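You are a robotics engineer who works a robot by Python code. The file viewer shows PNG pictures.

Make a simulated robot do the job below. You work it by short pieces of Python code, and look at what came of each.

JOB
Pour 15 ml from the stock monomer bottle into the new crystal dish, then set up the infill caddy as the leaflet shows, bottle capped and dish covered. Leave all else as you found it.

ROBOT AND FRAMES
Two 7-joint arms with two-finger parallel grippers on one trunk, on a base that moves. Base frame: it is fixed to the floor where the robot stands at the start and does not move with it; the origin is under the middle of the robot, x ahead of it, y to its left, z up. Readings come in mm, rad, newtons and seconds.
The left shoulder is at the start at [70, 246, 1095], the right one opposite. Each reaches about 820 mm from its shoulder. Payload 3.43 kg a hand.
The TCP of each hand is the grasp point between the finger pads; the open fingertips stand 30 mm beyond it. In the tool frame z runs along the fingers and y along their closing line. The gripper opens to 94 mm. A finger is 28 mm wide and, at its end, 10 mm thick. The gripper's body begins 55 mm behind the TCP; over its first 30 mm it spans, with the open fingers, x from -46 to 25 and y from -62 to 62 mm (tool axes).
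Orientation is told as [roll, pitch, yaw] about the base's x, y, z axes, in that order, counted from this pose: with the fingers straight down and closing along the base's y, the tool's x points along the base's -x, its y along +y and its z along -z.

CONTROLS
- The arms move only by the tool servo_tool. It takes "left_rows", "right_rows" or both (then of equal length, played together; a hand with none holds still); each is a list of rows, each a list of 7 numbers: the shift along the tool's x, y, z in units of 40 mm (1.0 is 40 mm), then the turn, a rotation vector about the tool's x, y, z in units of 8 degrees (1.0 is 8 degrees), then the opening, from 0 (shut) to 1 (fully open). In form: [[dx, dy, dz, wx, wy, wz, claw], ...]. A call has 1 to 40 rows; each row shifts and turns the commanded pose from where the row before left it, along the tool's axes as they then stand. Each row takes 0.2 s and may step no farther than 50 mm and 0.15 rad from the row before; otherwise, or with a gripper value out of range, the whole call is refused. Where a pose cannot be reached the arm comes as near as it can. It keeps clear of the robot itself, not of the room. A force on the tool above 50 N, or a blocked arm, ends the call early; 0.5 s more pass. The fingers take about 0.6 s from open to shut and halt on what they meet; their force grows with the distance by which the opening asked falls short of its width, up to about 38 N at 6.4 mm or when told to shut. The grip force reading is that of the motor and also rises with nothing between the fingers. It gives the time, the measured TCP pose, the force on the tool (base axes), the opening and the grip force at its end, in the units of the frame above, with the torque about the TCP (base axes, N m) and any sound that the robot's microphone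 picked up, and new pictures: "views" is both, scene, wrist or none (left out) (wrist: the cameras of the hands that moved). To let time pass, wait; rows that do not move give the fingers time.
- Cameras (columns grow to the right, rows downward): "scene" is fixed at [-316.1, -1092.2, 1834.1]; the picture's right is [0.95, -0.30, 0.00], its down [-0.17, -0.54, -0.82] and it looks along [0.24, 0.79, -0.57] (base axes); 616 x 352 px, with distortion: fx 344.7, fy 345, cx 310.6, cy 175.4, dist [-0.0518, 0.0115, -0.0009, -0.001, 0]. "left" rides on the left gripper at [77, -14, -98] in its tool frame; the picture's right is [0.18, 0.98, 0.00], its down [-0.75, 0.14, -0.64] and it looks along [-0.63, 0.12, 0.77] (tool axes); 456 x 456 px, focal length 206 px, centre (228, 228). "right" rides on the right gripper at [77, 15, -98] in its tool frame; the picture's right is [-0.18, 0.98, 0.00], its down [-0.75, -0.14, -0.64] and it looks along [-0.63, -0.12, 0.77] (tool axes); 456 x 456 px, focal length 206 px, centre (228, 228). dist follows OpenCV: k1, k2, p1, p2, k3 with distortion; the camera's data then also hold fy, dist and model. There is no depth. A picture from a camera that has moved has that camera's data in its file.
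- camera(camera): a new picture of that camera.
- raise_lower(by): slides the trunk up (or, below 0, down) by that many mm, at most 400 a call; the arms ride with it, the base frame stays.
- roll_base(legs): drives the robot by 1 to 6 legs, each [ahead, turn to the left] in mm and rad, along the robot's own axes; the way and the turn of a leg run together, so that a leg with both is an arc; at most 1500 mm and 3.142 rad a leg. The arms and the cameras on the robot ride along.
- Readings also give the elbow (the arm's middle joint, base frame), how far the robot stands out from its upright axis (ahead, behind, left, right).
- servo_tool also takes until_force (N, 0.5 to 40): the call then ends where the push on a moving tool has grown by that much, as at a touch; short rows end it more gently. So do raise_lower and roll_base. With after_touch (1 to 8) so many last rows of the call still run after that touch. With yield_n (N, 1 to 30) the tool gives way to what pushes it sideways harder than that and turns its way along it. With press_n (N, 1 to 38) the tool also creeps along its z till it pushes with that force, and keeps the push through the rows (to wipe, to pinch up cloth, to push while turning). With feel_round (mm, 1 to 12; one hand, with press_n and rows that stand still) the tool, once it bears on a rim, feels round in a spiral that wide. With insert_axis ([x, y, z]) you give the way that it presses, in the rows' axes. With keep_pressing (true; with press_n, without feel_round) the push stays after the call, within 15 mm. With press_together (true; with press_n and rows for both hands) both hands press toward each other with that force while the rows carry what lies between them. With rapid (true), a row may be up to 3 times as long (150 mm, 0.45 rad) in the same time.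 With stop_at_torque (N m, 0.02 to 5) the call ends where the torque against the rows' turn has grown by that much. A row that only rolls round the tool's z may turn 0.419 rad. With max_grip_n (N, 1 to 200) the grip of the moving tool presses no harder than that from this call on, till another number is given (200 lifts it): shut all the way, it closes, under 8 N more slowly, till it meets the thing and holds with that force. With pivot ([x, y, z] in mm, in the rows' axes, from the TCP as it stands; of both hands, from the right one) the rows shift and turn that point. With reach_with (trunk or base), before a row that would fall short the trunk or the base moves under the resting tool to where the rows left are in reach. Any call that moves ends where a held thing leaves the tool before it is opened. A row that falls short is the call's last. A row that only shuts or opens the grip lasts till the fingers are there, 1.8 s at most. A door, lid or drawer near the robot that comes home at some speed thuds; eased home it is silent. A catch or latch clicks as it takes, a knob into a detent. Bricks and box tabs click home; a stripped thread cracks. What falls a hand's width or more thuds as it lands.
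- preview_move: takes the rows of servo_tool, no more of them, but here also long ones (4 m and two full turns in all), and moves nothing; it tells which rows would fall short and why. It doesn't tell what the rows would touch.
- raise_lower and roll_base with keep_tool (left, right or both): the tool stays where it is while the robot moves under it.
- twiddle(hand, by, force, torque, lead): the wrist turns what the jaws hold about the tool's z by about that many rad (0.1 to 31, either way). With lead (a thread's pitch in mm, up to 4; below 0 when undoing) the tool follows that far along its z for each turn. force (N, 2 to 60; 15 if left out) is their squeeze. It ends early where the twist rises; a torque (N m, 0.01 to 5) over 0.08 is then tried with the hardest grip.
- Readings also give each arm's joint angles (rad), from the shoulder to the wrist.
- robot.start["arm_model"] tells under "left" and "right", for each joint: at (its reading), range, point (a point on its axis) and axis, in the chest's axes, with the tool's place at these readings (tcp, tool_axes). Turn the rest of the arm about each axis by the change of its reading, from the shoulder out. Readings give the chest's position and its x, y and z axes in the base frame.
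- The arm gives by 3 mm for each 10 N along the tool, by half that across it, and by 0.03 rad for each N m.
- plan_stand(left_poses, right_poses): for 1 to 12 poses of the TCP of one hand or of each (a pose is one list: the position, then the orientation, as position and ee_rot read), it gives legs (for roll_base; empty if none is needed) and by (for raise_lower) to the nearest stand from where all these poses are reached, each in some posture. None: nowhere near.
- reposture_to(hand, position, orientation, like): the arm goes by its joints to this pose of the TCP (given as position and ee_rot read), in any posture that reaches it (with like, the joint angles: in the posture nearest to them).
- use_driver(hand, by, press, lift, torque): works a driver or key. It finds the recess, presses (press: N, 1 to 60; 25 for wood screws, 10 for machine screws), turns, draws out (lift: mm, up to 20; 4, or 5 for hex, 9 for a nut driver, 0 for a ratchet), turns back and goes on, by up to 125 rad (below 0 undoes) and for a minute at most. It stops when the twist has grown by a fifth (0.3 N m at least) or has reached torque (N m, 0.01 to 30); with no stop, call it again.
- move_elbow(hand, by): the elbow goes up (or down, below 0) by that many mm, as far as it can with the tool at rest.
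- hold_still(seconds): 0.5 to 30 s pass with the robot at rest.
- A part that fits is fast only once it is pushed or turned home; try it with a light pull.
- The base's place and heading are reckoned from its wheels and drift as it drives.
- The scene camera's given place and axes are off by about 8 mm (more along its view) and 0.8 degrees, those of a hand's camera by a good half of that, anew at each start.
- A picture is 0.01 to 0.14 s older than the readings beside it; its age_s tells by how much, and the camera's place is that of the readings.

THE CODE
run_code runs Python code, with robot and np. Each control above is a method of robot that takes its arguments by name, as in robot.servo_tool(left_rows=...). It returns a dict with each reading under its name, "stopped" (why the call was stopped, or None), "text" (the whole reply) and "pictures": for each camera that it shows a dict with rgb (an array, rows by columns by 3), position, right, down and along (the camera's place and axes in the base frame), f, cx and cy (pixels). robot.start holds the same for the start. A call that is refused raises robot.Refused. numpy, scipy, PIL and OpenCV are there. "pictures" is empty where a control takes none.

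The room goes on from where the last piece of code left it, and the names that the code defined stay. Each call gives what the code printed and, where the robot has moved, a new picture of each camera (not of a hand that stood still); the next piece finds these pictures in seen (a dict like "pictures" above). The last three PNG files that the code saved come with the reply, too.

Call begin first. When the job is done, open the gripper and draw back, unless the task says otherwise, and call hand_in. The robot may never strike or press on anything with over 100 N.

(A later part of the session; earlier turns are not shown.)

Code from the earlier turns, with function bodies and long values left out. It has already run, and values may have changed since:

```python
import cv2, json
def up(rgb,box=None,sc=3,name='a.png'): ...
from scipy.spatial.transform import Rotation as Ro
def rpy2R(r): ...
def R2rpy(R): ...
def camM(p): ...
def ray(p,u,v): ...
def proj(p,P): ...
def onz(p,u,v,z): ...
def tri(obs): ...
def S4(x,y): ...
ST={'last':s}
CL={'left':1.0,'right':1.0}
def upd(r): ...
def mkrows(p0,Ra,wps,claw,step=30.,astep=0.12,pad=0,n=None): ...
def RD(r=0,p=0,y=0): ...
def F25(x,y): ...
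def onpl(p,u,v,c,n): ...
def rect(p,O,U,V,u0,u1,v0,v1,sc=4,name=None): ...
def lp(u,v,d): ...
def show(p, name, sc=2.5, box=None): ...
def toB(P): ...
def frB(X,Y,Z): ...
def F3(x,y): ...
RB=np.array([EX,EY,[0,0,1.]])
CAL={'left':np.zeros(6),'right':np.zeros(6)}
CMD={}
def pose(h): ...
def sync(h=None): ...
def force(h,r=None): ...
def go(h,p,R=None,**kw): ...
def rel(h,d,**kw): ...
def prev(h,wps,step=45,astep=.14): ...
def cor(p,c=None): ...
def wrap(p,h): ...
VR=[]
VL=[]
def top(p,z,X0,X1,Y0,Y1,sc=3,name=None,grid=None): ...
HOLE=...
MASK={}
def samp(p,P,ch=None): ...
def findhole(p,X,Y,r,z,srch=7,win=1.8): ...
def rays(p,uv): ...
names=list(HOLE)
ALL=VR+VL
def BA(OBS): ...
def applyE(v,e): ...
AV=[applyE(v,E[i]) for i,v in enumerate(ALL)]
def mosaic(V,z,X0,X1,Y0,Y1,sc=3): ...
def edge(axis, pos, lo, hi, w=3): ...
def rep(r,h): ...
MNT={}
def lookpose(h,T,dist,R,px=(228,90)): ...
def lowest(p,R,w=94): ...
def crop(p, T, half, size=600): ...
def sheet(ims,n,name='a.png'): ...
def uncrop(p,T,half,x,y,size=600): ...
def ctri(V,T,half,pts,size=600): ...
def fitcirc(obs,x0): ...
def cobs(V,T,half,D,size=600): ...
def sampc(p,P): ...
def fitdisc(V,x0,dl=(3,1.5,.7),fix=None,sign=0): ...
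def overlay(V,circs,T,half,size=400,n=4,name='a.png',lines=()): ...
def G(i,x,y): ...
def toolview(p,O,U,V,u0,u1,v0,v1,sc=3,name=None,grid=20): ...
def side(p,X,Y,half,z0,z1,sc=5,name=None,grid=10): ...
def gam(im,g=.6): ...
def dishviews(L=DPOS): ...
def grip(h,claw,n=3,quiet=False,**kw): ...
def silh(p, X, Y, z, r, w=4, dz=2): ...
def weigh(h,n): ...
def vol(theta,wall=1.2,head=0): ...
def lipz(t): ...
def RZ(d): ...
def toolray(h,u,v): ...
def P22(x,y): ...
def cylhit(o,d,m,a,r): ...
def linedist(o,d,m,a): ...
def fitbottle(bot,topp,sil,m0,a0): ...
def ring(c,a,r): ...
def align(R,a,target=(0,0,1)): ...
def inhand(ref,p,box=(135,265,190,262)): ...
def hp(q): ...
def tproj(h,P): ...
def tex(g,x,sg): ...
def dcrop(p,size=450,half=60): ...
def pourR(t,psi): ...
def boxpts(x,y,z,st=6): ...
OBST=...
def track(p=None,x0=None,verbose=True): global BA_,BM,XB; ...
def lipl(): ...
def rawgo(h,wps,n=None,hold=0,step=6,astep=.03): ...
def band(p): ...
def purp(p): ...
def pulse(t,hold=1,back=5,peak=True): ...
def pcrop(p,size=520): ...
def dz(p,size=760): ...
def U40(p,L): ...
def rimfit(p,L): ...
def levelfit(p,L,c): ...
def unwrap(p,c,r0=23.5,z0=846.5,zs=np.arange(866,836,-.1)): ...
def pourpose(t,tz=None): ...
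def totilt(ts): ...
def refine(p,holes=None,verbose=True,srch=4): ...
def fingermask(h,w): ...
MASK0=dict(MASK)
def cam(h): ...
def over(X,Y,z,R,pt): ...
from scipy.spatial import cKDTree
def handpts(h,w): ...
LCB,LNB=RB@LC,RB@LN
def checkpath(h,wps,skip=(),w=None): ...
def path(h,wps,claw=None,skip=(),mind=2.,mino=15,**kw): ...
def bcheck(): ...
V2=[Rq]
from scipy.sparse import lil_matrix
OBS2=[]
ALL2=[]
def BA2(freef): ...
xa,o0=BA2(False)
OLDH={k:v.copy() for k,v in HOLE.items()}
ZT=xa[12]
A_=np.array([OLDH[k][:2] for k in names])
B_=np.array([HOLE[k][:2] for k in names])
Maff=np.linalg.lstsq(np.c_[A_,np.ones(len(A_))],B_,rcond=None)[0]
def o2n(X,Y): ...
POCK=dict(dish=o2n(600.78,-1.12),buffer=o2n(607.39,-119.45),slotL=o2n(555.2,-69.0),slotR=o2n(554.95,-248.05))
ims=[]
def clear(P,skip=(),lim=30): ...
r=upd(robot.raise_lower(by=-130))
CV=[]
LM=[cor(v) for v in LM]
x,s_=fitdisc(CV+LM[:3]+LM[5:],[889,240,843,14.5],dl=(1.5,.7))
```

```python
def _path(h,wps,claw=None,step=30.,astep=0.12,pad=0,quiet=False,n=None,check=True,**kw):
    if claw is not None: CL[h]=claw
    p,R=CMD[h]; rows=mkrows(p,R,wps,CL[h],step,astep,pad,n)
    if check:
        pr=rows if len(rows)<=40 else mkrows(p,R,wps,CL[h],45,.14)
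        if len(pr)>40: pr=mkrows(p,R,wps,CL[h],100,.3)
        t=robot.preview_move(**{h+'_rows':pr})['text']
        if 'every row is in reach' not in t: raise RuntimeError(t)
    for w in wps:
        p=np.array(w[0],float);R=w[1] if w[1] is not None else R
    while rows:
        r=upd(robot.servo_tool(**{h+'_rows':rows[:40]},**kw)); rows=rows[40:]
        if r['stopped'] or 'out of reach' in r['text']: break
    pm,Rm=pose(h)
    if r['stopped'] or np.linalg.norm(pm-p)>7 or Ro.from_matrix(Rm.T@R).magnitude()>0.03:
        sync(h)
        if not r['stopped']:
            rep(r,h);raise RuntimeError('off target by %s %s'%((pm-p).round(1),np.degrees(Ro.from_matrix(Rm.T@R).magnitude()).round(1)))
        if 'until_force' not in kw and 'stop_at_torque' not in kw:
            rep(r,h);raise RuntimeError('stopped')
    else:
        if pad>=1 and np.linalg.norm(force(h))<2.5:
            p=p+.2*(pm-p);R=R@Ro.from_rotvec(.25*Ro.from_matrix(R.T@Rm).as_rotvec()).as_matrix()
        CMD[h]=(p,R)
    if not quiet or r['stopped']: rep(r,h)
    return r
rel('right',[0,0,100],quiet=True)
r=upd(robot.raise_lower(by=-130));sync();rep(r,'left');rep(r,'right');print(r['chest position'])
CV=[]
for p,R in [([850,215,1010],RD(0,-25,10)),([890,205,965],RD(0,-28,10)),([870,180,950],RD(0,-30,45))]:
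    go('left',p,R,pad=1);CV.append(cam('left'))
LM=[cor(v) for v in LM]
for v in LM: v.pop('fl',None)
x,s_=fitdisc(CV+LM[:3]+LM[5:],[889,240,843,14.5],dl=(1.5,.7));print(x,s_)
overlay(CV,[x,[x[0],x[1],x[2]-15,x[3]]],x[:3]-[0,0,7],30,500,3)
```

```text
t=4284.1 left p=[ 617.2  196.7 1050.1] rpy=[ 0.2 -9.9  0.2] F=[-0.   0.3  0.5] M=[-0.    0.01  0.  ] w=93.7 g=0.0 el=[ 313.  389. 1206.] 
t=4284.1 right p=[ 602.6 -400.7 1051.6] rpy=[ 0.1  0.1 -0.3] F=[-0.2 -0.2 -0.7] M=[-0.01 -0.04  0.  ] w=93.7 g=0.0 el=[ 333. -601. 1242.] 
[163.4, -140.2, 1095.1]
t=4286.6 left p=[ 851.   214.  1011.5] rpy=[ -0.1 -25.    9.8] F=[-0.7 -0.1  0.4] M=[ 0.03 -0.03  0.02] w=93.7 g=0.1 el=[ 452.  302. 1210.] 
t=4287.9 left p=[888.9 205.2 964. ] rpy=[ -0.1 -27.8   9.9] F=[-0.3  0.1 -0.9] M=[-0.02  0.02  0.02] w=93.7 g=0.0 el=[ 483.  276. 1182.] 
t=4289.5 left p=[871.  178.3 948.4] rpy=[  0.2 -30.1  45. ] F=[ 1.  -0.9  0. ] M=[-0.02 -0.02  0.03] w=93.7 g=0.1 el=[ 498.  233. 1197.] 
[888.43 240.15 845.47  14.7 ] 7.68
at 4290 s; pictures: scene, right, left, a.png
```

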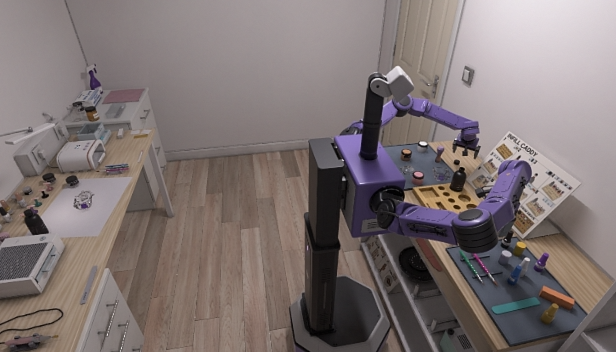

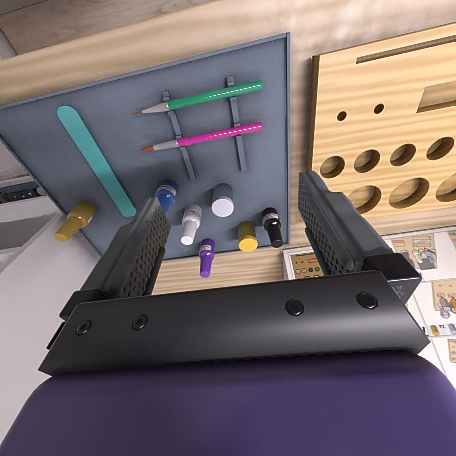

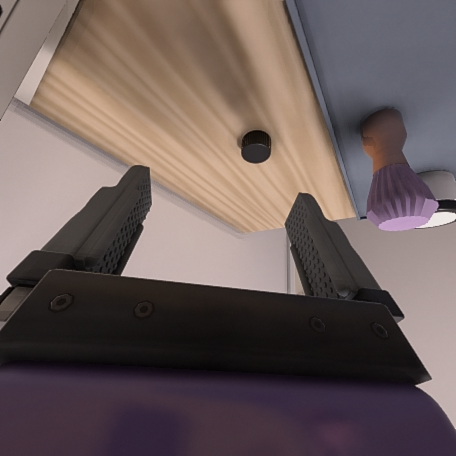

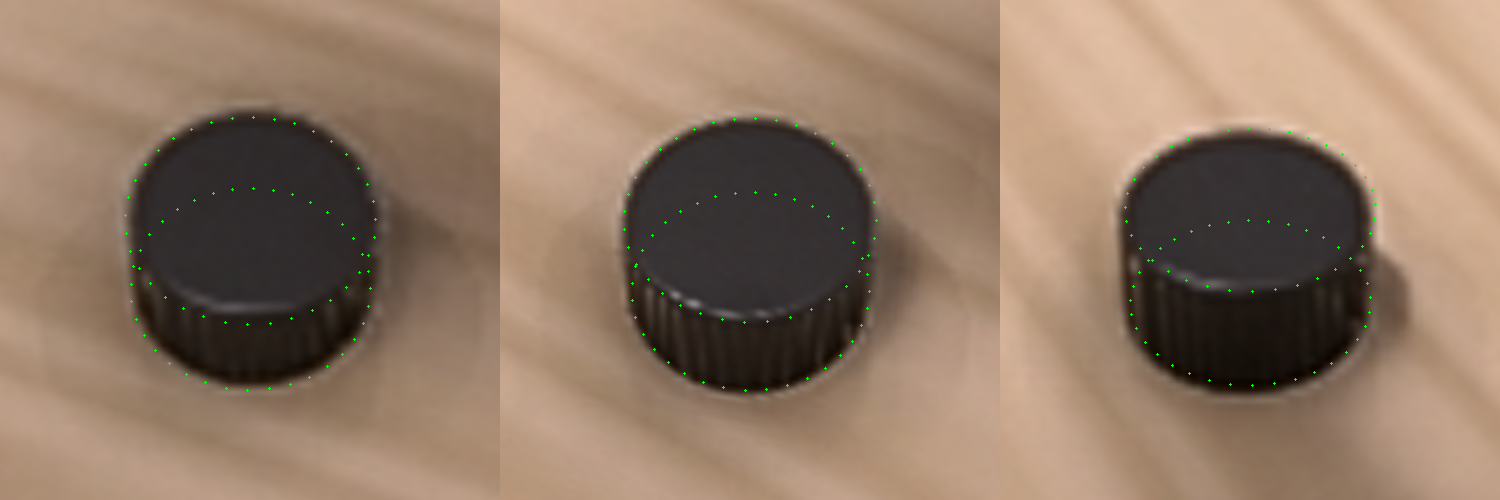

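```python
Rc=RD(0,-15,10);capc=np.array([888.4,240.3,838.5]);pg=capc-27*Rc[:,2]
path('left',[(pg+[-10,-10,70],Rc),(pg+[0,0,25],Rc)],claw=.55,pad=1,skip=('cap',))
c_=cam('left');x,s_=fitdisc([c_],[888.4,240.2,845.5,14.7],dl=(1.5,.7),fix=(2,3));print(x)
pg[:2]+=.6*(x[:2]-capc[:2])-.6*(c_['tp']-CMD['left'][0])[:2]
go('left',pg,None,step=3,until_force=3,skip=('cap','table'))
grip('left',0,6,max_grip_n=15);c2=cam('left');show(c2,'a.png',4,(128,128,328,328))
```

```text
Traceback (most recent call last):
  File "code87", line 3, in <module>
    path('left',[(pg+[-10,-10,70],Rc),(pg+[0,0,25],Rc)],claw=.55,pad=1,skip=('cap',))
    ~~~~^^^^^^^^^^^^^^^^^^^^^^^^^^^^^^^^^^^^^^^^^^^^^^^^^^^^^^^^^^^^^^^^^^^^^^^^^^^^^
  File "code79", line 46, in path
    return _path(h,wps,**kw)
  File "code86", line 9, in _path
    if 'every row is in reach' not in t: raise RuntimeError(t)
                                         ^^^^^^^^^^^^^^^^^^^^^
RuntimeError: left hand would fall short: row 8 (row 8: joint 7 at its end (1 is at the shoulder); short by 23.0 mm and 0.0 rad; another posture of the arm reaches the last pose; with reach_with the robot looks for a place from which the rows are in reach)
at 4290 s; pictures: scene
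```

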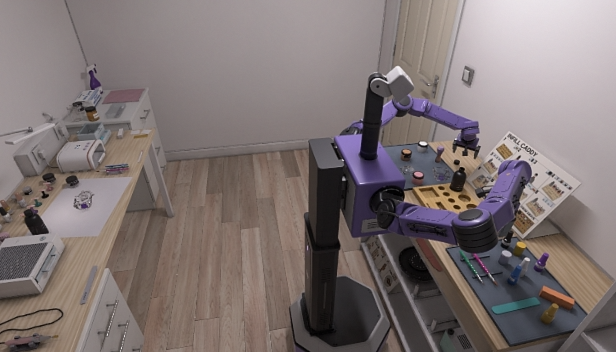

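```python
print(ST['last']['left_joint angles']);CL['left']=.55
for pt in(-18,-22,-26):
    Rc=RD(0,pt,10);pg=capc-29*Rc[:,2];print(pt,pg,clear(pg+handpts('left',52)@Rc.T,lim=15))
    prev('left',[(pg+[-10,-10,70],Rc),(pg+[0,0,25],Rc),(pg,Rc)],step=20)
```

```text
[2.042, 0.443, 0.763, 1.169, 1.293, 1.339, -2.077]
-18 [879.575 238.744 866.081] {'cap': 9.8, 'table': 3.2}
left hand would fall short: row 8 (row 8: joint 7 at its end (1 is at the shoulder); short by 14.0 mm and 0.0 rad; another posture of the arm reaches the last pose; with reach_with the robot looks for a place from which the rows are in reach)
-22 [877.701 238.414 865.388] {'duster': 13.4, 'cap': 9.8, 'table': 2.3}
every row is in reach
-26 [875.88  238.092 864.565] {'duster': 6.4, 'cap': 9.8, 'table': 1.5}
every row is in reach
at 4290 s; pictures: scene
```

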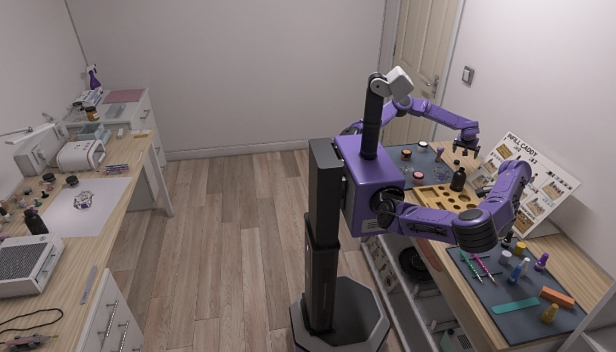

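```python
Rc=RD(0,-22,12);pg=capc-29*Rc[:,2]
path('left',[(pg+[-10,-10,70],Rc),(pg+[0,0,25],Rc)],claw=.55,pad=1,skip=('cap',),step=20)
c_=cam('left');x,s_=fitdisc([c_],[888.4,240.2,845.5,14.7],dl=(1.5,.7),fix=(2,3));print(x)
pg[:2]+=.6*(x[:2]-capc[:2])-.6*(c_['tp']-CMD['left'][0])[:2]
go('left',pg,None,step=3,until_force=3,skip=('cap','table'))
grip('left',0,6,max_grip_n=15);c2=cam('left');show(c2,'a.png',4,(128,178,328,328))
```

```text
t=4291.9 left p=[877.9 238.1 889.8] rpy=[ -0.1 -21.8  12. ] F=[ 0.7 -0.5 -0.1] M=[-0.01 -0.01  0.02] w=51.3 g=0.1 el=[ 487.  282. 1154.] 
[888.14 241.82 845.5   14.7 ]
t=4294.1 left p=[877.3 239.  864.4] rpy=[ -0.1 -21.8  12.2] F=[-0.3 -0.  -0.2] M=[ 0.01  0.01 -0.05] w=51.3 g=0.0 el=[ 494.  281. 1137.] 
t=4296.7 left p=[879.3 238.7 865.9] rpy=[ -0.1 -21.8  12. ] F=[0.8 0.4 0.2] M=[0.01 0.   0.02] w=28.6 g=14.0 el=[ 494.  280. 1140.]
at 4297 s; pictures: scene, left, a.png
```

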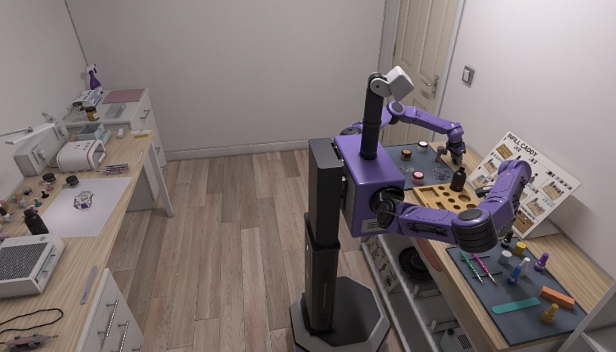

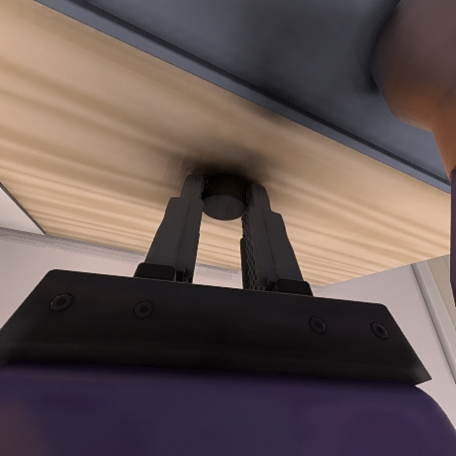

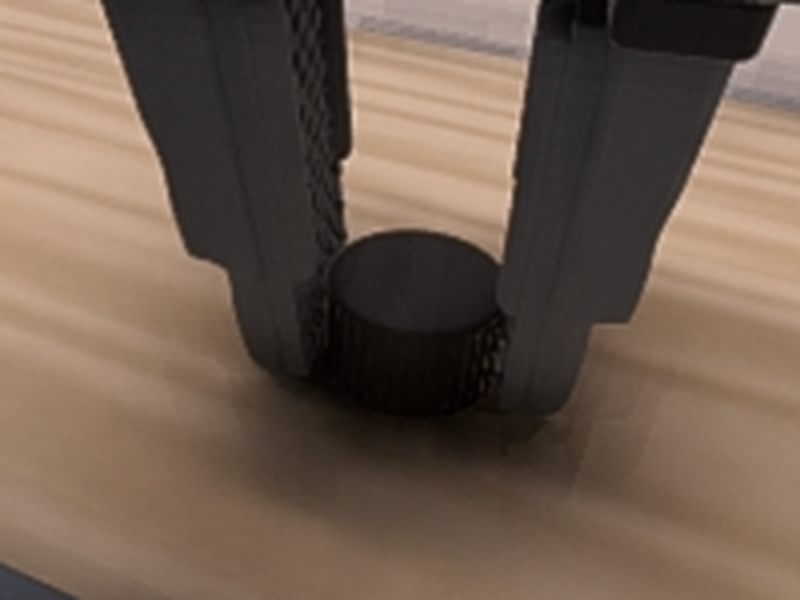

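```python
OBST.pop('cap')
rel('left',[-5,-8,40],step=10,quiet=True,skip=('table',));rel('left',[-10,-10,80],step=20,quiet=True)
go('left',[700,280,985],None,step=25,quiet=True);go('left',[700,280,878],None,step=15,quiet=True)
c3=cam('left')
r=go('left',[700,280,862],None,step=1.5,until_force=2.5,skip=('mat','table'))
grip('left',.55,4)
rel('left',[0,0,40],step=10,quiet=True,skip=('mat','table'))
go('left',[700,280,1010],RD(0,0,0),pad=1);print(ST['last']['left_joint angles'])
c4=cam('left');x,s_=fitdisc([c4],[711,282,848.5,14.7],dl=(3,1.5,.7),fix=(2,3));print(x)
overlay([c3,c4],[x,[x[0],x[1],x[2]-15,x[3]]],x[:3]-[0,0,7],40,500,2)
```

```text
t=4305.9 left p=[700.  280.6 873.8] rpy=[ -0.2 -21.9  12. ] F=[ 0.4 -0.1  0.6] M=[-0.02 -0.05  0.03] w=28.6 g=14.6 el=[ 339.  398. 1146.] STOP: stopped in row 7 (left hand): the force on the tool changed by as much as was asked; the commanded pose now lies on the row's line, as far along as the tool got
t=4307.0 left p=[700.1 280.7 873.7] rpy=[ -0.2 -21.9  12. ] F=[ 0.  -0.2 -0.4] M=[-0.01 -0.01  0.01] w=51.6 g=0.1 el=[ 339.  398. 1146.] 
Traceback (most recent call last):
  File "code90", line 9, in <module>
    go('left',[700,280,1010],RD(0,0,0),pad=1);print(ST['last']['left_joint angles'])
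    ~~^^^^^^^^^^^^^^^^^^^^^^^^^^^^^^^^^^^^^^^
  File "code20", line 29, in go
    def go(h,p,R=None,**kw): return path(h,[(p,R)],**kw)
                                    ~~~~^^^^^^^^^^^^^^^^
  File "code79", line 46, in path
    return _path(h,wps,**kw)
  File "code86", line 9, in _path
    if 'every row is in reach' not in t: raise RuntimeError(t)
                                         ^^^^^^^^^^^^^^^^^^^^^
RuntimeError: left hand would fall short: row 3, 4 (row 3: joint 7 at its end (1 is at the shoulder); short by 24.0 mm and 0.105 rad; another posture of the arm reaches the last pose; with reach_with the robot looks for a place from which the rows are in reach)
at 4308 s; pictures: scene, left
```

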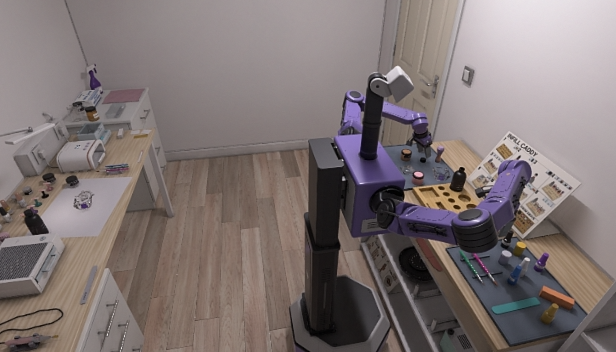

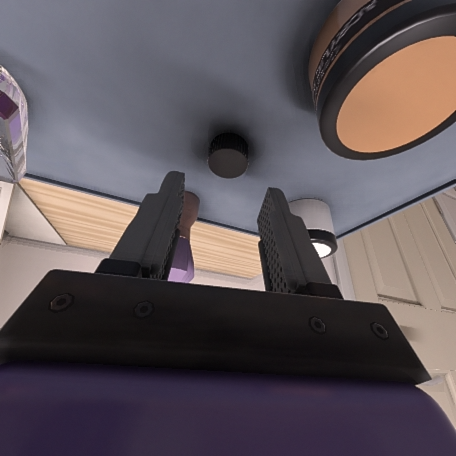

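```python
def repost(h,p,R,like):
    r=upd(robot.reposture_to(hand=h,position=[float(v) for v in RB.T@np.array(p,float)],orientation=[float(v) for v in R2rpy(RB.T@R)],like=like));sync(h);rep(r,h);print(r[h+'_joint angles'])
go('left',[660,270,1130],None,step=30)
repost('left',[660,270,1130],RD(0,0,0),[2.5,0.8,0.9,1.7,-0.5,-1.7,1.3])
go('left',[720,280,1000],RD(0,0,0),pad=1);c4=cam('left')
go('left',[711,282,915],RD(0,0,0),pad=1);c5=cam('left')
x,s_=fitdisc([c4,c5],[711,282,851,14.7],dl=(3,1.5,.7),fix=(3,));print(x)
overlay([c4,c5],[x,[x[0],x[1],x[2]-15,x[3]]],x[:3]-[0,0,7],40,500,2)
```

```text
t=4310.8 left p=[ 660.6  268.1 1127.6] rpy=[ -0.2 -21.9  12.4] F=[ 0.8 -0.1 -0.2] M=[ 0.01 -0.01  0.  ] w=51.6 g=0.0 el=[ 298.  392. 1210.] 
t=4316.8 left p=[ 660.9  270.3 1129.1] rpy=[ 0.1  0.  -0.1] F=[ 0.3 -0.9  0.9] M=[-0.    0.02  0.  ] w=51.6 g=0.1 el=[ 344.  354. 1250.] 
[2.737, 0.977, 0.656, 1.55, -0.276, -2.155, 1.089]
t=4318.4 left p=[ 718.9  279.5 1002. ] rpy=[ 0.   0.2 -0.2] F=[ 0.  -0.2 -0.1] M=[-0.01 -0.    0.01] w=51.6 g=0.0 el=[ 396.  354. 1210.] 
t=4319.5 left p=[709.8 280.6 916. ] rpy=[ 0.  -0.2  0.4] F=[0.1 0.2 0.8] M=[ 0.01  0.   -0.03] w=51.6 g=0.1 el=[ 392.  367. 1181.] 
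[709.7  283.01 852.93  14.7 ]
at 4319 s; pictures: scene, left, a.png
```

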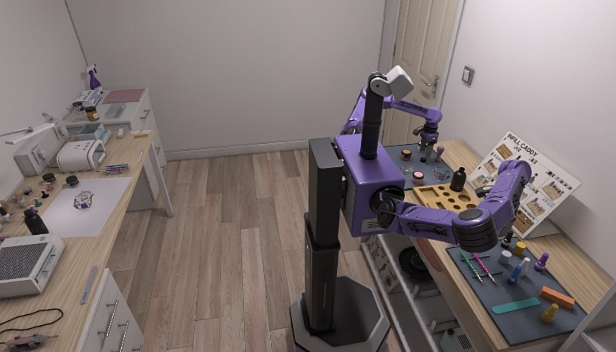

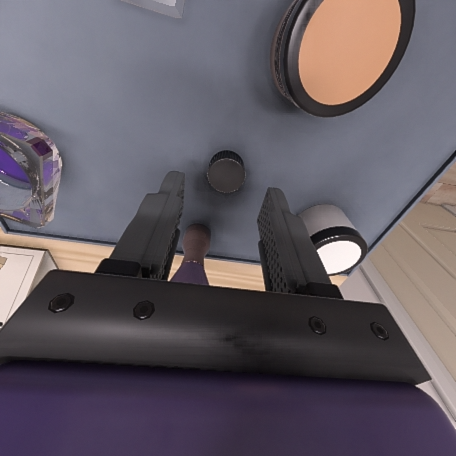

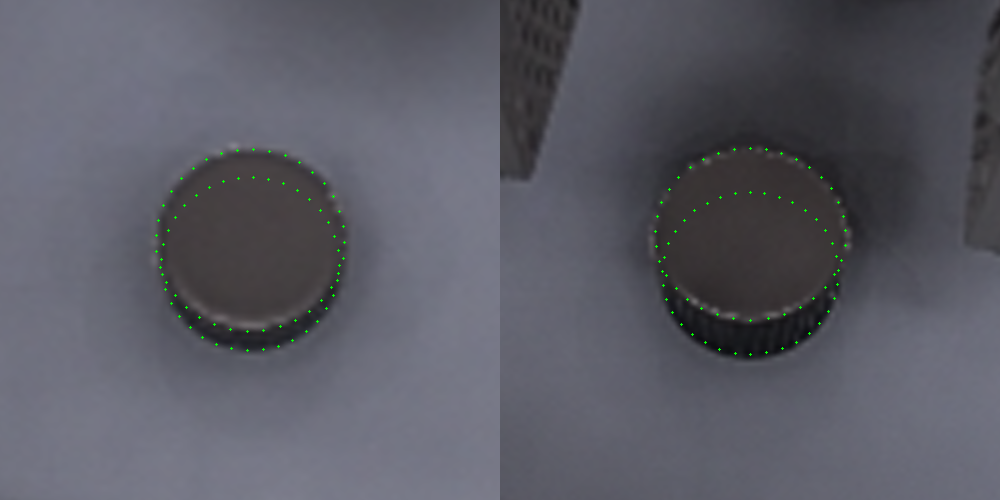

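```python
import types
_clear0=clear
ZM=837.5
def clear(P,skip=(),lim=30):
    out=_clear0(P,skip,lim+4)
    if 'mat' in out: out['mat']=round(out['mat']-3.5,1)
    return {k:v for k,v in out.items() if v<lim}
def toolcam(p):
    q=dict(p);t,Mt=MNT[p['h']];F=np.diag([-1.,1,-1])  # tool frame turned so that z is up
    q['position']=F@t;M=Mt@F;q['right'],q['down'],q['along']=M;q.pop('fl',None);return q
tgt=np.array([709.7,283.0,871.])-(c5['tp']-CMD['left'][0])*[.5,.5,0]
go('left',tgt,RD(0,0,0),step=4,until_force=3,skip=('mat',))
grip('left',0,6,max_grip_n=15)
rel('left',[0,0,50],step=10,pad=1,skip=('mat',));c6=cam('left')
MASK['left'][:]=False;tc=toolcam(c6);x,s_=fitdisc([tc],[0,0,-18,14.7],dl=(1.5,.7),fix=(3,));print(x)
x2,s_=fitdisc([tc],[0,0,853-871,14.7],dl=(1.5,.7),fix=(2,3));print(x2)
overlay([tc],[x2,[x2[0],x2[1],x2[2]-15,x2[3]]],[0,0,-25],35,600,1)
```

```text
t=4322.5 left p=[708.5 284.2 870.9] rpy=[ 0.  -0.2  0.4] F=[ 0.1 -0.3 -0.3] M=[ 0.02 -0.02  0.02] w=51.6 g=0.0 el=[ 399.  365. 1164.] 
t=4325.1 left p=[708.5 283.9 871.1] rpy=[ 0.  -0.2  0.4] F=[-0.  -0.6  0. ] M=[ 0.   -0.03  0.04] w=29.1 g=14.2 el=[ 400.  366. 1165.] 
t=4326.6 left p=[709.8 284.1 920.6] rpy=[ 0.  -0.2  0.4] F=[-0.3  0.4  0. ] M=[ 0.02  0.   -0.02] w=29.1 g=14.5 el=[ 390.  365. 1182.] 
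[  2.02   0.9  -18.22  14.7 ]
[  1.84   0.87 -18.    14.7 ]
at 4327 s; pictures: scene, left, a.png
```

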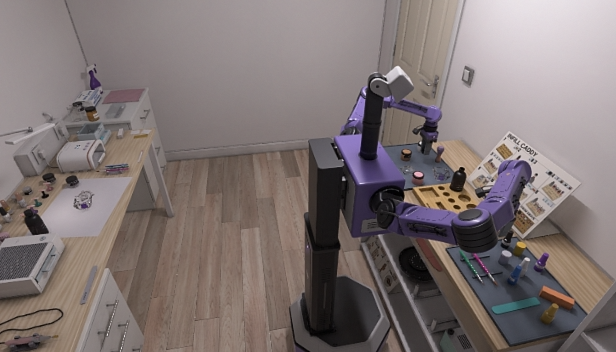

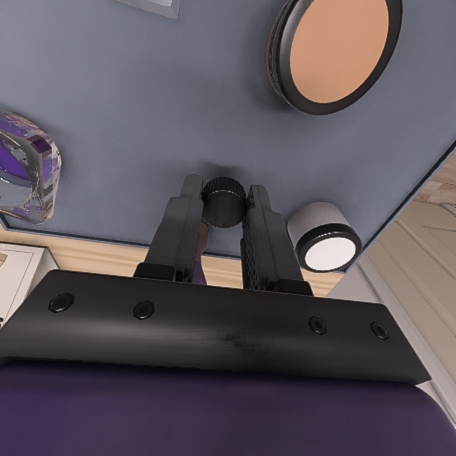

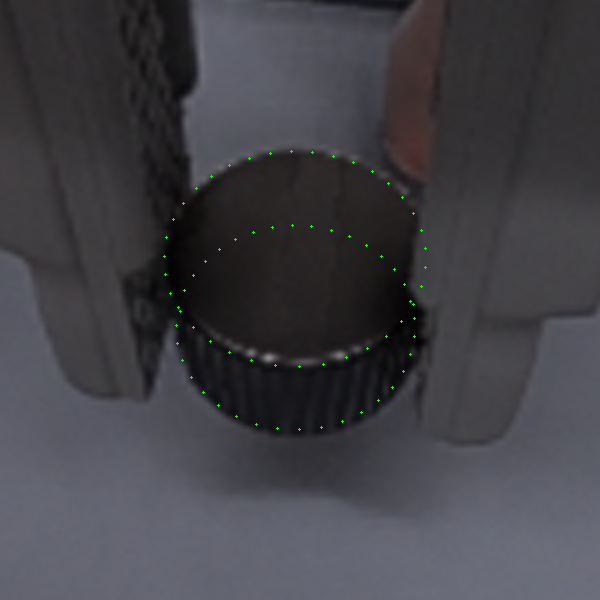

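```python
CAPO=np.array([1.9,0.5,-33.3]) # cap bottom centre from TCP at zero orientation
path('left',[([709,270,1050],RD(0,0,0)),([745,20,1050],RD(0,0,0))],quiet=True,pad=1)
c7=refine(cam('left'),names[1:])
go('right',[660,-220,1030],RD(0,-40,60),quiet=True)
go('right',[738,-130,1020],RD(0,-62,85),pad=1)
c8=refine(cam('right'),names[1:])
go('left',[740.4,6.2,1018],None,pad=1);c9=refine(cam('left'),names[1:]);c10=refine(cam('right'),names[1:])
for nm,q in(('L7',c7),('R8',c8),('L9',c9),('R10',c10)):
    print(nm,[np.round(silh(q,742.3,6.7,z,r_,2.5,1.5)[1],1).tolist() for z,r_ in((968,12),(915,29.5))])
sheet([gam(side(q,742.3,6.7,45,930,1020,6)) for q in(c7,c9,c10)],3)
```

```text
refine left ['black', 'blue', 'gold', 'pink', 'purple', 'tan', 'white', 'whitej'] 279 med 0.10 [-0.66 -1.24  0.93] [0.08 0.01 0.04]
Traceback (most recent call last):
  File "code93", line 5, in <module>
    go('right',[660,-220,1030],RD(0,-40,60),quiet=True)
    ~~^^^^^^^^^^^^^^^^^^^^^^^^^^^^^^^^^^^^^^^^^^^^^^^^^
  File "code20", line 29, in go
    def go(h,p,R=None,**kw): return path(h,[(p,R)],**kw)
                                    ~~~~^^^^^^^^^^^^^^^^
  File "code79", line 46, in path
    return _path(h,wps,**kw)
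  File "code86", line 9, in _path
    if 'every row is in reach' not in t: raise RuntimeError(t)
                                         ^^^^^^^^^^^^^^^^^^^^^
RuntimeError: right hand would fall short: row 2, 3, 4, 5, 6, 7, 8, 9, 10, 11 (row 2: joint 7 at its end (1 is at the shoulder); short by 10.0 mm and 0.07 rad; another posture of the arm reaches the last pose; with reach_with the robot looks for a place from which the rows are in reach)
at 4330 s; pictures: scene, left
```

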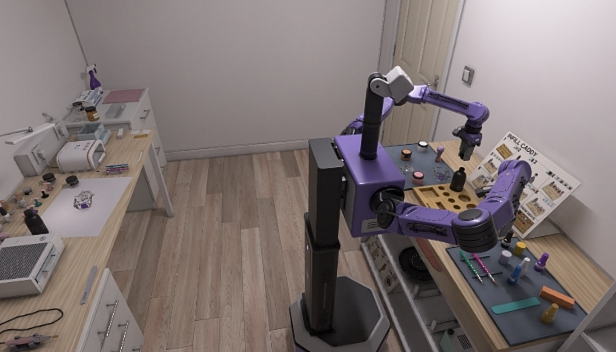

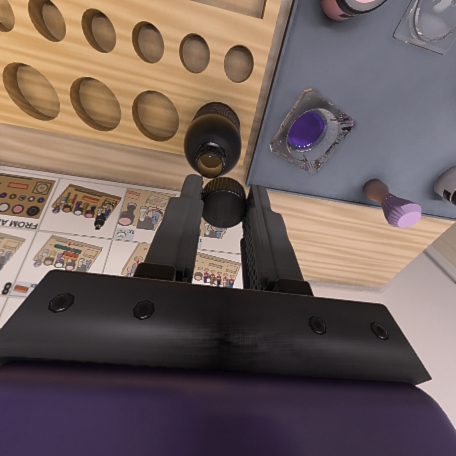

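```python
print(ST['last']['right_joint angles'])
go('right',[600,-380,1130],None,quiet=True)
repost('right',[600,-380,1130],RD(0,0,20),[2.6,0.9,0.8,1.8,-0.3,-2.0,1.3])
go('right',[660,-220,1040],RD(0,-40,60),quiet=True)
go('right',[738,-130,1020],RD(0,-62,85),pad=1)
c8=refine(cam('right'),names[1:])
go('left',[740.4,6.2,1020],None,pad=1);c9=refine(cam('left'),names[1:]);c10=refine(cam('right'),names[1:])
for nm,q in(('L7',c7),('R8',c8),('L9',c9),('R10',c10)):
    print(nm,[np.round(silh(q,742.3,6.7,z,r_,2.5,1.5)[1],1).tolist() for z,r_ in((968,12),(915,29.5))])
sheet([gam(side(q,742.3,6.7,45,930,1020,6)) for q in(c7,c9,c10)],3)
```

```text
[2.721, 1.016, 0.691, 2.014, 1.524, 1.852, -2.998]
Traceback (most recent call last):
  File "code94", line 3, in <module>
    go('right',[600,-380,1130],None,quiet=True)
    ~~^^^^^^^^^^^^^^^^^^^^^^^^^^^^^^^^^^^^^^^^^
  File "code20", line 29, in go
    def go(h,p,R=None,**kw): return path(h,[(p,R)],**kw)
                                    ~~~~^^^^^^^^^^^^^^^^
  File "code79", line 46, in path
    return _path(h,wps,**kw)
  File "code86", line 9, in _path
    if 'every row is in reach' not in t: raise RuntimeError(t)
                                         ^^^^^^^^^^^^^^^^^^^^^
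RuntimeError: right hand would fall short: row 1, 2, 3 (row 1: joint 7 at its end (1 is at the shoulder); short by 9.0 mm and 0.017 rad; another posture of the arm reaches the last pose; with reach_with the robot looks for a place from which the rows are in reach)
at 4330 s; pictures: scene
```

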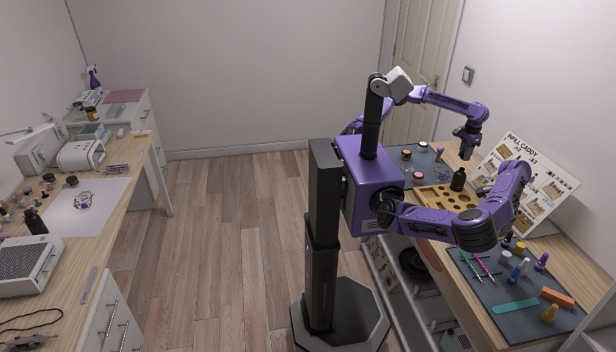

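```python
go('right',[600,-400,1060],RD(0,0,-35),quiet=True)
go('right',[600,-380,1130],None,quiet=True)
repost('right',[600,-380,1130],RD(0,0,0),[2.6,0.9,0.8,1.8,-0.3,-2.0,1.3])
go('right',[660,-220,1040],RD(0,-40,60),quiet=True)
go('right',[738,-130,1020],RD(0,-62,85),pad=1)
c8=refine(cam('right'),names[1:])
go('left',[740.4,6.2,1020],None,pad=1);c9=refine(cam('left'),names[1:]);c10=refine(cam('right'),names[1:])
for nm,q in(('L7',c7),('R8',c8),('L9',c9),('R10',c10)):
    print(nm,[np.round(silh(q,742.3,6.7,z,r_,2.5,1.5)[1],1).tolist() for z,r_ in((968,12),(915,29.5))])
sheet([gam(side(q,742.3,6.7,45,930,1020,6)) for q in(c7,c9,c10)],3)
```

```text
t=4338.6 right p=[ 600.1 -378.6 1129.4] rpy=[0.  0.2 0. ] F=[ 0.4 -0.1  0.1] M=[-0.02 -0.   -0.02] w=93.7 g=0.0 el=[ 349. -591. 1252.] 
[2.642, 0.965, 0.965, 1.874, -0.206, -2.147, 1.515]
t=4343.1 right p=[ 739.3 -133.5 1021.8] rpy=[ -0.3 -61.9  85.6] F=[ 0.5  0.9 -0.1] M=[-0.02 -0.02  0.01] w=93.7 g=0.1 el=[ 482. -535. 1091.] 
 refine right ['blue', 'white'] 63 med 0.12 [ 0.66 -0.11 -0.56] [ 0.03 -0.01  0.03]
t=4344.1 left p=[ 740.3    5.  1020.1] rpy=[-0.1  0.2 -0.2] F=[-0.1  0.6  0.2] M=[-0.    0.01  0.01] w=29.1 g=14.1 el=[ 478.  212. 1260.] 
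 refine left ['black', 'blue', 'gold', 'pink', 'purple', 'tan', 'white', 'whitej'] 273 med 0.10 [ 1.03 -0.49  0.24] [ 0.05  0.09 -0.02]
 refine right ['blue', 'white'] 63 med 0.16 [ 0.55 -0.23 -0.33] [-0.   -0.02 -0.01]
L7 [[[11.8, 9.0], [11.1, 4.6]], [[28.3, 9.8], [30.0, 3.6]]]
R8 [[[12.0, 14.4], [11.7, 14.8]], [[29.3, 14.2], [29.0, 10.3]]]
L9 [[[10.3, 2.5], [11.1, 3.8]], [[28.3, 9.3], [29.0, 4.0]]]
R10 [[[11.9, 18.7], [12.0, 10.7]], [[29.5, 13.2], [29.1, 11.7]]]
at 4344 s; pictures: scene, right, left, a.png
```

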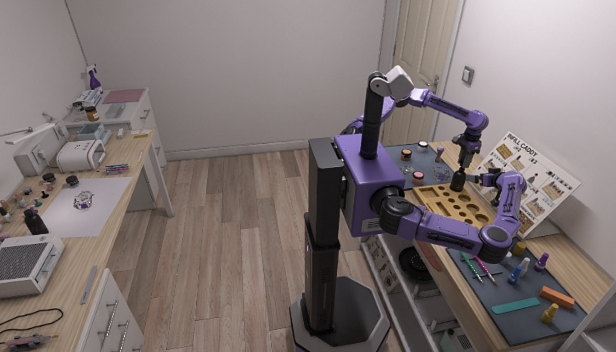

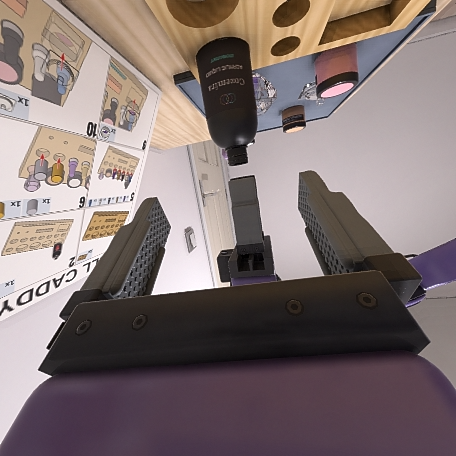

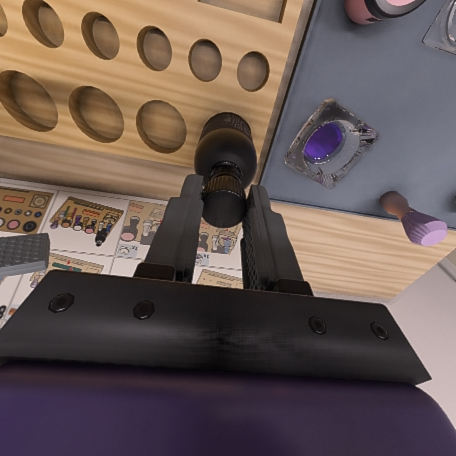

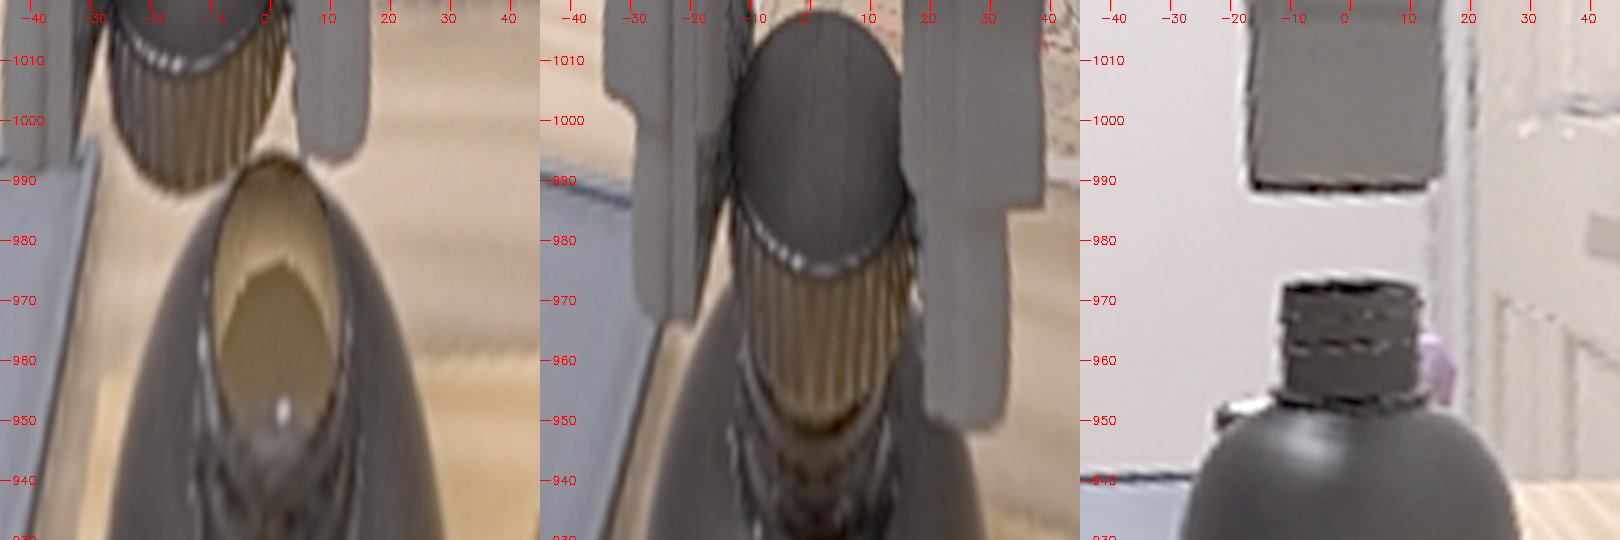

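```python
rel('left',[0.5,1.5,-10],step=4,pad=1,skip=('neck','bottle'))
c9=refine(cam('left'),names[1:]);print(c9['tp_true']);c10=refine(cam('right'),names[1:])
e=np.array([741.6,6.0])-c9['tp_true'][:2];print(e)
r=rel('left',[*(e*.7),-22],step=1.,until_force=3,skip=('neck','bottle'))
r=upd(robot.hold_still(seconds=1.5));print(RB@r['left_mean force'])
c11=refine(cam('left'),names[1:]);print(c11['tp_true']);c12=refine(cam('right'),names[1:])
sheet([gam(side(q,742.3,6.7,35,930,1010,6)) for q in(c9,c10,c11,c12)],4)
```

```text
t=4345.3 left p=[ 740.5    7.8 1010.8] rpy=[-0.1  0.2 -0.2] F=[ 0.3 -0.6 -0.2] M=[-0.01 -0.01 -0.01] w=29.1 g=14.4 el=[ 478.  211. 1254.] 
 refine left ['black', 'blue', 'gold', 'pink', 'purple', 'tan', 'white', 'whitej'] 267 med 0.10 [ 0.36 -0.3  -0.23] [-0.04  0.07 -0.  ]
[ 740.828    7.503 1010.574]
 refine right ['blue', 'white'] 63 med 0.14 [ 0.64 -0.48 -0.23] [0.02 0.02 0.01]
[ 0.772 -1.503]
t=4348.0 left p=[ 741.1    7.8 1004.3] rpy=[-0.1  0.2 -0.2] F=[ 1.  -0.1  1.1] M=[-0.01 -0.02  0.01] w=29.1 g=14.3 el=[ 482.  212. 1253.] STOP: stopped in row 11 (left hand): the force on the tool changed by as much as was asked; the commanded pose now lies on the row's line, as far along as the tool got
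[-0.202  0.167  0.45 ]
 refine left ['black', 'blue', 'gold', 'pink', 'white', 'whitej'] 216 med 0.10 [ 0.54 -2.32  0.14] [-0.    0.04  0.  ]
[ 741.713    5.461 1004.437]
 refine right ['blue', 'white'] 63 med 0.13 [ 0.64 -0.44 -0.21] [0.02 0.02 0.02]
at 4350 s; pictures: scene, left, a.png
```

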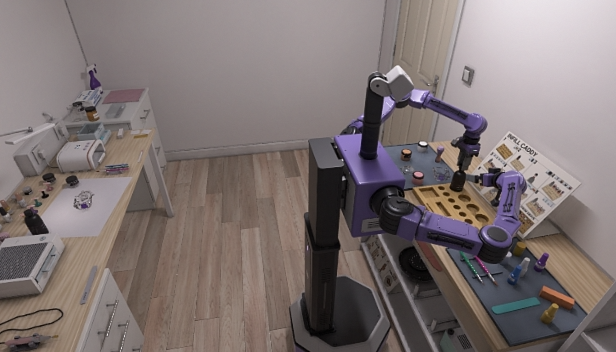

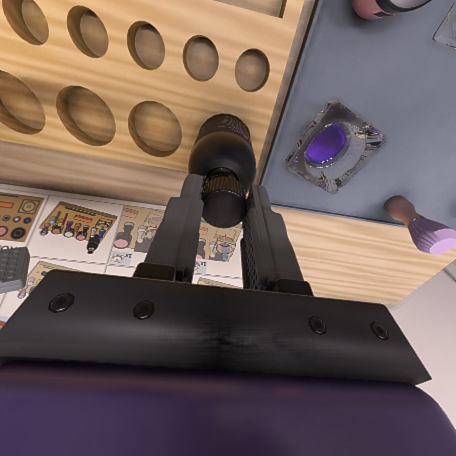

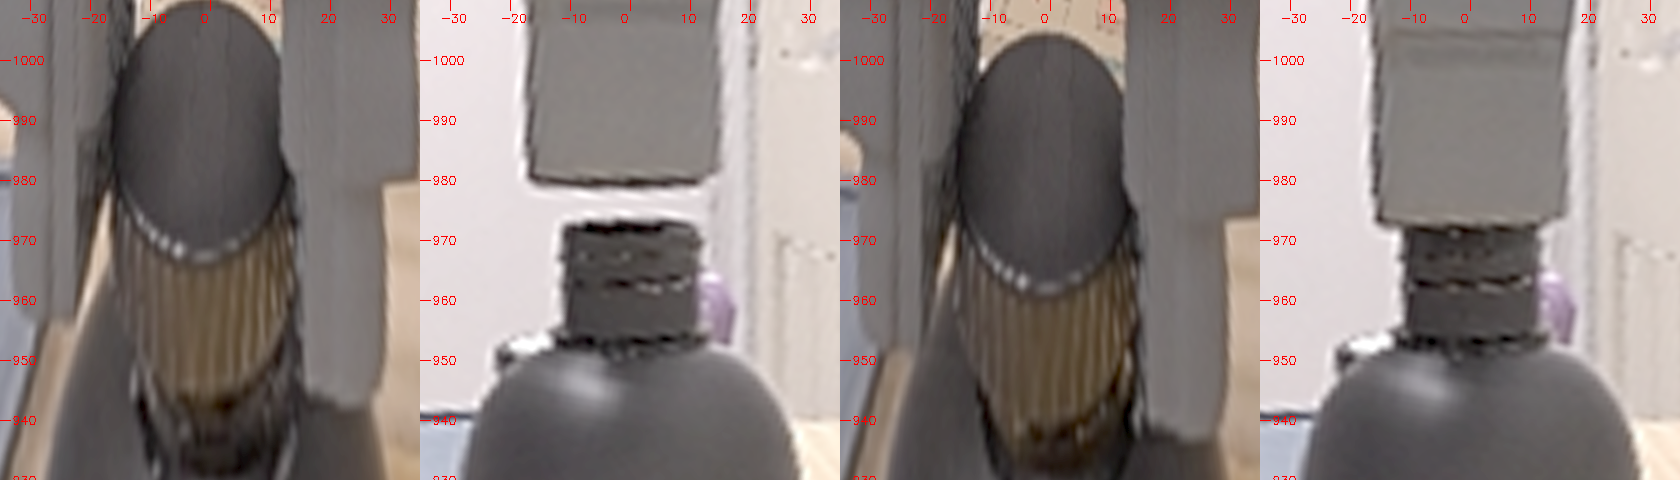

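```python
grip('left',0,3,max_grip_n=30)
r=upd(robot.servo_tool(left_rows=[[0,0,0,0,0,0,0]]*10,press_n=6,feel_round=3));sync('left');rep(r,'left')
print([l for l in r['text'].split('\n') if not l.startswith(('left_','right_','chest','trunk','robot x','stands'))])
c11=refine(cam('left'),names[1:]);print(c11['tp_true']);c12=refine(cam('right'),names[1:])
sheet([gam(side(q,742.3,6.7,35,930,1010,8)) for q in(c11,c12)],2)
```

```text
t=4350.2 left p=[ 741.2    7.8 1004.3] rpy=[-0.1  0.2 -0.2] F=[-0.5 -0.4  1.3] M=[-0.01  0.03  0.  ] w=28.5 g=28.8 el=[ 482.  212. 1253.] 
t=4367.3 left p=[ 743.8    8.4 1004. ] rpy=[-0.2 -0.3 -0.7] F=[-1.1 -0.2  6.5] M=[-0.07  0.04 -0.04] w=28.5 g=29.4 el=[ 478.  201. 1262.] 
['time: 4367.3', "left joints allow a turn about the tool's z of: [5.061, -2.443]", 'the left tool went since the first touch: [2.9, 0.3, 0.2]']
 refine left ['black', 'blue', 'gold', 'pink', 'white', 'whitej'] 211 med 0.10 [0.6  0.21 0.81] [-0.09  0.04  0.13]
[ 744.415    8.624 1004.808]
 refine right ['blue', 'white'] 63 med 0.16 [ 0.21  0.3  -0.88] [-0.03 -0.01 -0.04]
at 4367 s; pictures: scene, a.png
```

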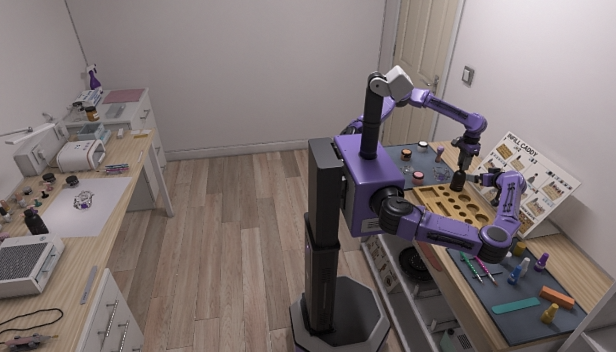

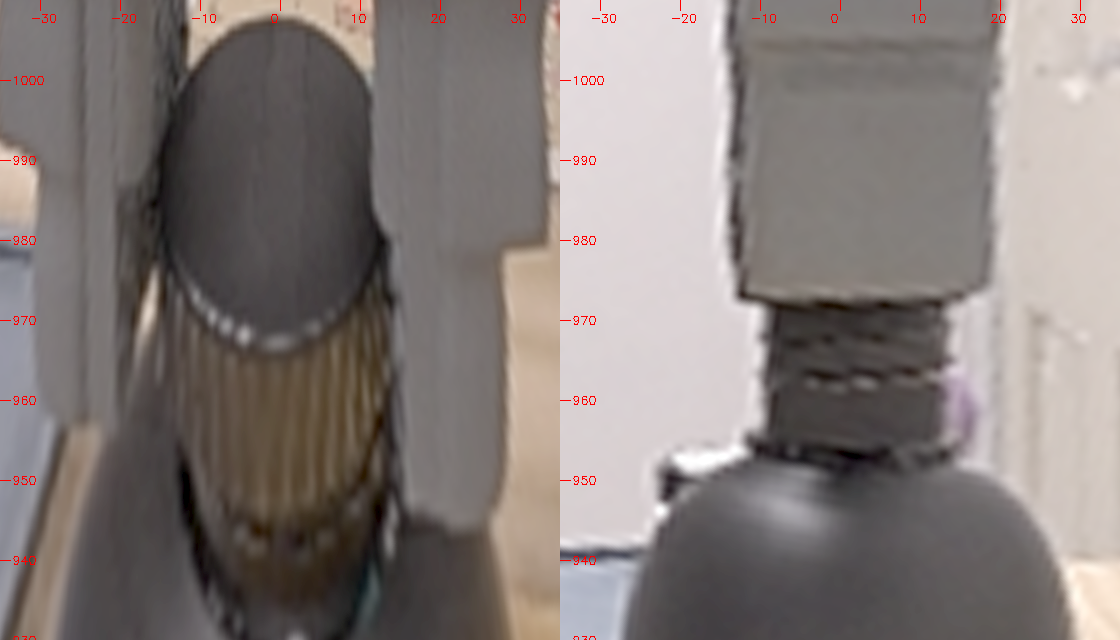

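```python
go('left',CMD['left'][0]+[-2.4,-2.0,0.5],RD(0,0,0),step=1.5,pad=2,skip=('neck','bottle'))
Rh=RD(0,-62,85);ph=np.array([742.3,6.5,906])-15*Rh[:,2];print(ph)
pl,Rl=CMD['left'];T=cKDTree(np.vstack([pl-[0,0,12]+handpts('left',38)@(RZ(a_)@Rl).T for a_ in range(0,360,20)]))
print('gap to turning left hand',T.query(ph+handpts('right',80)@Rh.T)[0].min(),clear(ph+handpts('right',80)@Rh.T))
path('right',[(ph+[-8,-90,35],Rh),(ph+[-5,-55,0],Rh)],claw=.85,step=15,pad=1)
c_=refine(cam('right'),names[1:]);print(c_['tp_true'],[np.round(silh(c_,742.3,6.7,z,29.5,3,1.5)[1],1).tolist() for z in(880,900,915)])
```

```text
t=4368.3 left p=[ 740.6    5.8 1003.3] rpy=[-0.2  0.   0.4] F=[-1.   1.   6.4] M=[-0.04 -0.05 -0.01] w=28.5 g=29.6 el=[ 475.  205. 1261.] 
[741.146  -6.694 913.042]
gap to turning left hand 10.523064808135231 {'bottle': 10.0, 'neck': 25.0, 'caddy': 12.4}
t=4370.8 right p=[735.9 -64.2 915.7] rpy=[ -0.5 -62.   85.7] F=[-0.3  0.6 -0.1] M=[ 0.   -0.01 -0.03] w=79.8 g=0.0 el=[ 505. -482. 1043.] 
 refine right ['black', 'blue', 'pink', 'white'] 144 med 0.18 [-0.57 -0.22  0.6 ] [-0.   -0.05 -0.  ]
[735.336 -64.41  916.297] [[[29.2, 22.6], [28.5, 22.8]], [[29.3, 25.4], [28.8, 20.4]], [[29.2, 25.8], [28.9, 17.6]]]
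at 4371 s; pictures: scene, right
```

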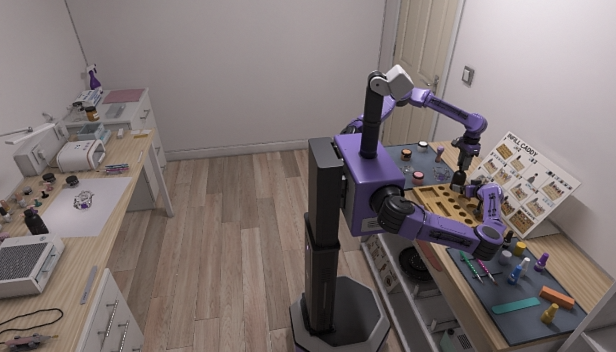

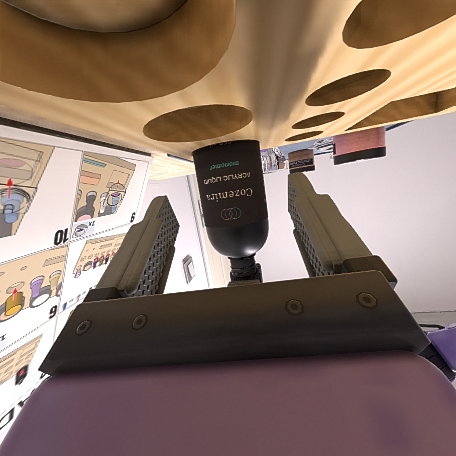

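```python
ph=np.array([742.1,6.5,903])-20*Rh[:,2]
print('gap',T.query(ph+handpts('right',80)@Rh.T)[0].min(),clear(ph+handpts('right',80)@Rh.T))
ph=ph+(CMD['right'][0]-c_['tp_true'])*[.7,0,0]
go('right',ph,Rh,step=6,pad=1,until_force=4,skip=('bottle',),mino=8)
c_=cam('right');tc=c_;print([np.round(silh(c_,*(c_['tp']+20*c_['tR'][:,2])[:2],z,29.5,3,1.5)[1],1).tolist() for z in(880,915)])
grip('right',0,7,max_grip_n=10);grip('right',0,4,max_grip_n=30)
r=upd(robot.hold_still(seconds=2));print(RB@r['left_mean force'],RB@r['right_mean force'])
```

```text
gap 14.227468242716789 {'bottle': 9.8, 'neck': 24.8, 'caddy': 11.7}
t=4373.4 right p=[741.7 -12.7 913.9] rpy=[ -0.5 -61.9  85.8] F=[ 0.5 -0.3 -0.2] M=[-0.02  0.02  0.01] w=79.8 g=0.1 el=[ 525. -440. 1046.] 
[[[30.6, 30.4], [27.0, 29.9]], [[30.3, 37.2], [27.3, 34.4]]]
t=4376.3 right p=[741.3 -12.9 913.7] rpy=[  0.4 -61.9  85. ] F=[-2.3  0.3  0.7] M=[0.01 0.03 0.03] w=57.0 g=11.6 el=[ 525. -440. 1046.] 
t=4377.2 right p=[741.4 -12.8 913.7] rpy=[  0.4 -61.9  85. ] F=[-2.5 -1.  -0.3] M=[-0.02 -0.01  0.01] w=56.6 g=29.1 el=[ 525. -440. 1046.] 
[ 1.856 -0.427  2.49 ] [-2.237  0.662  0.   ]
at 4379 s; pictures: scene, right, left
```

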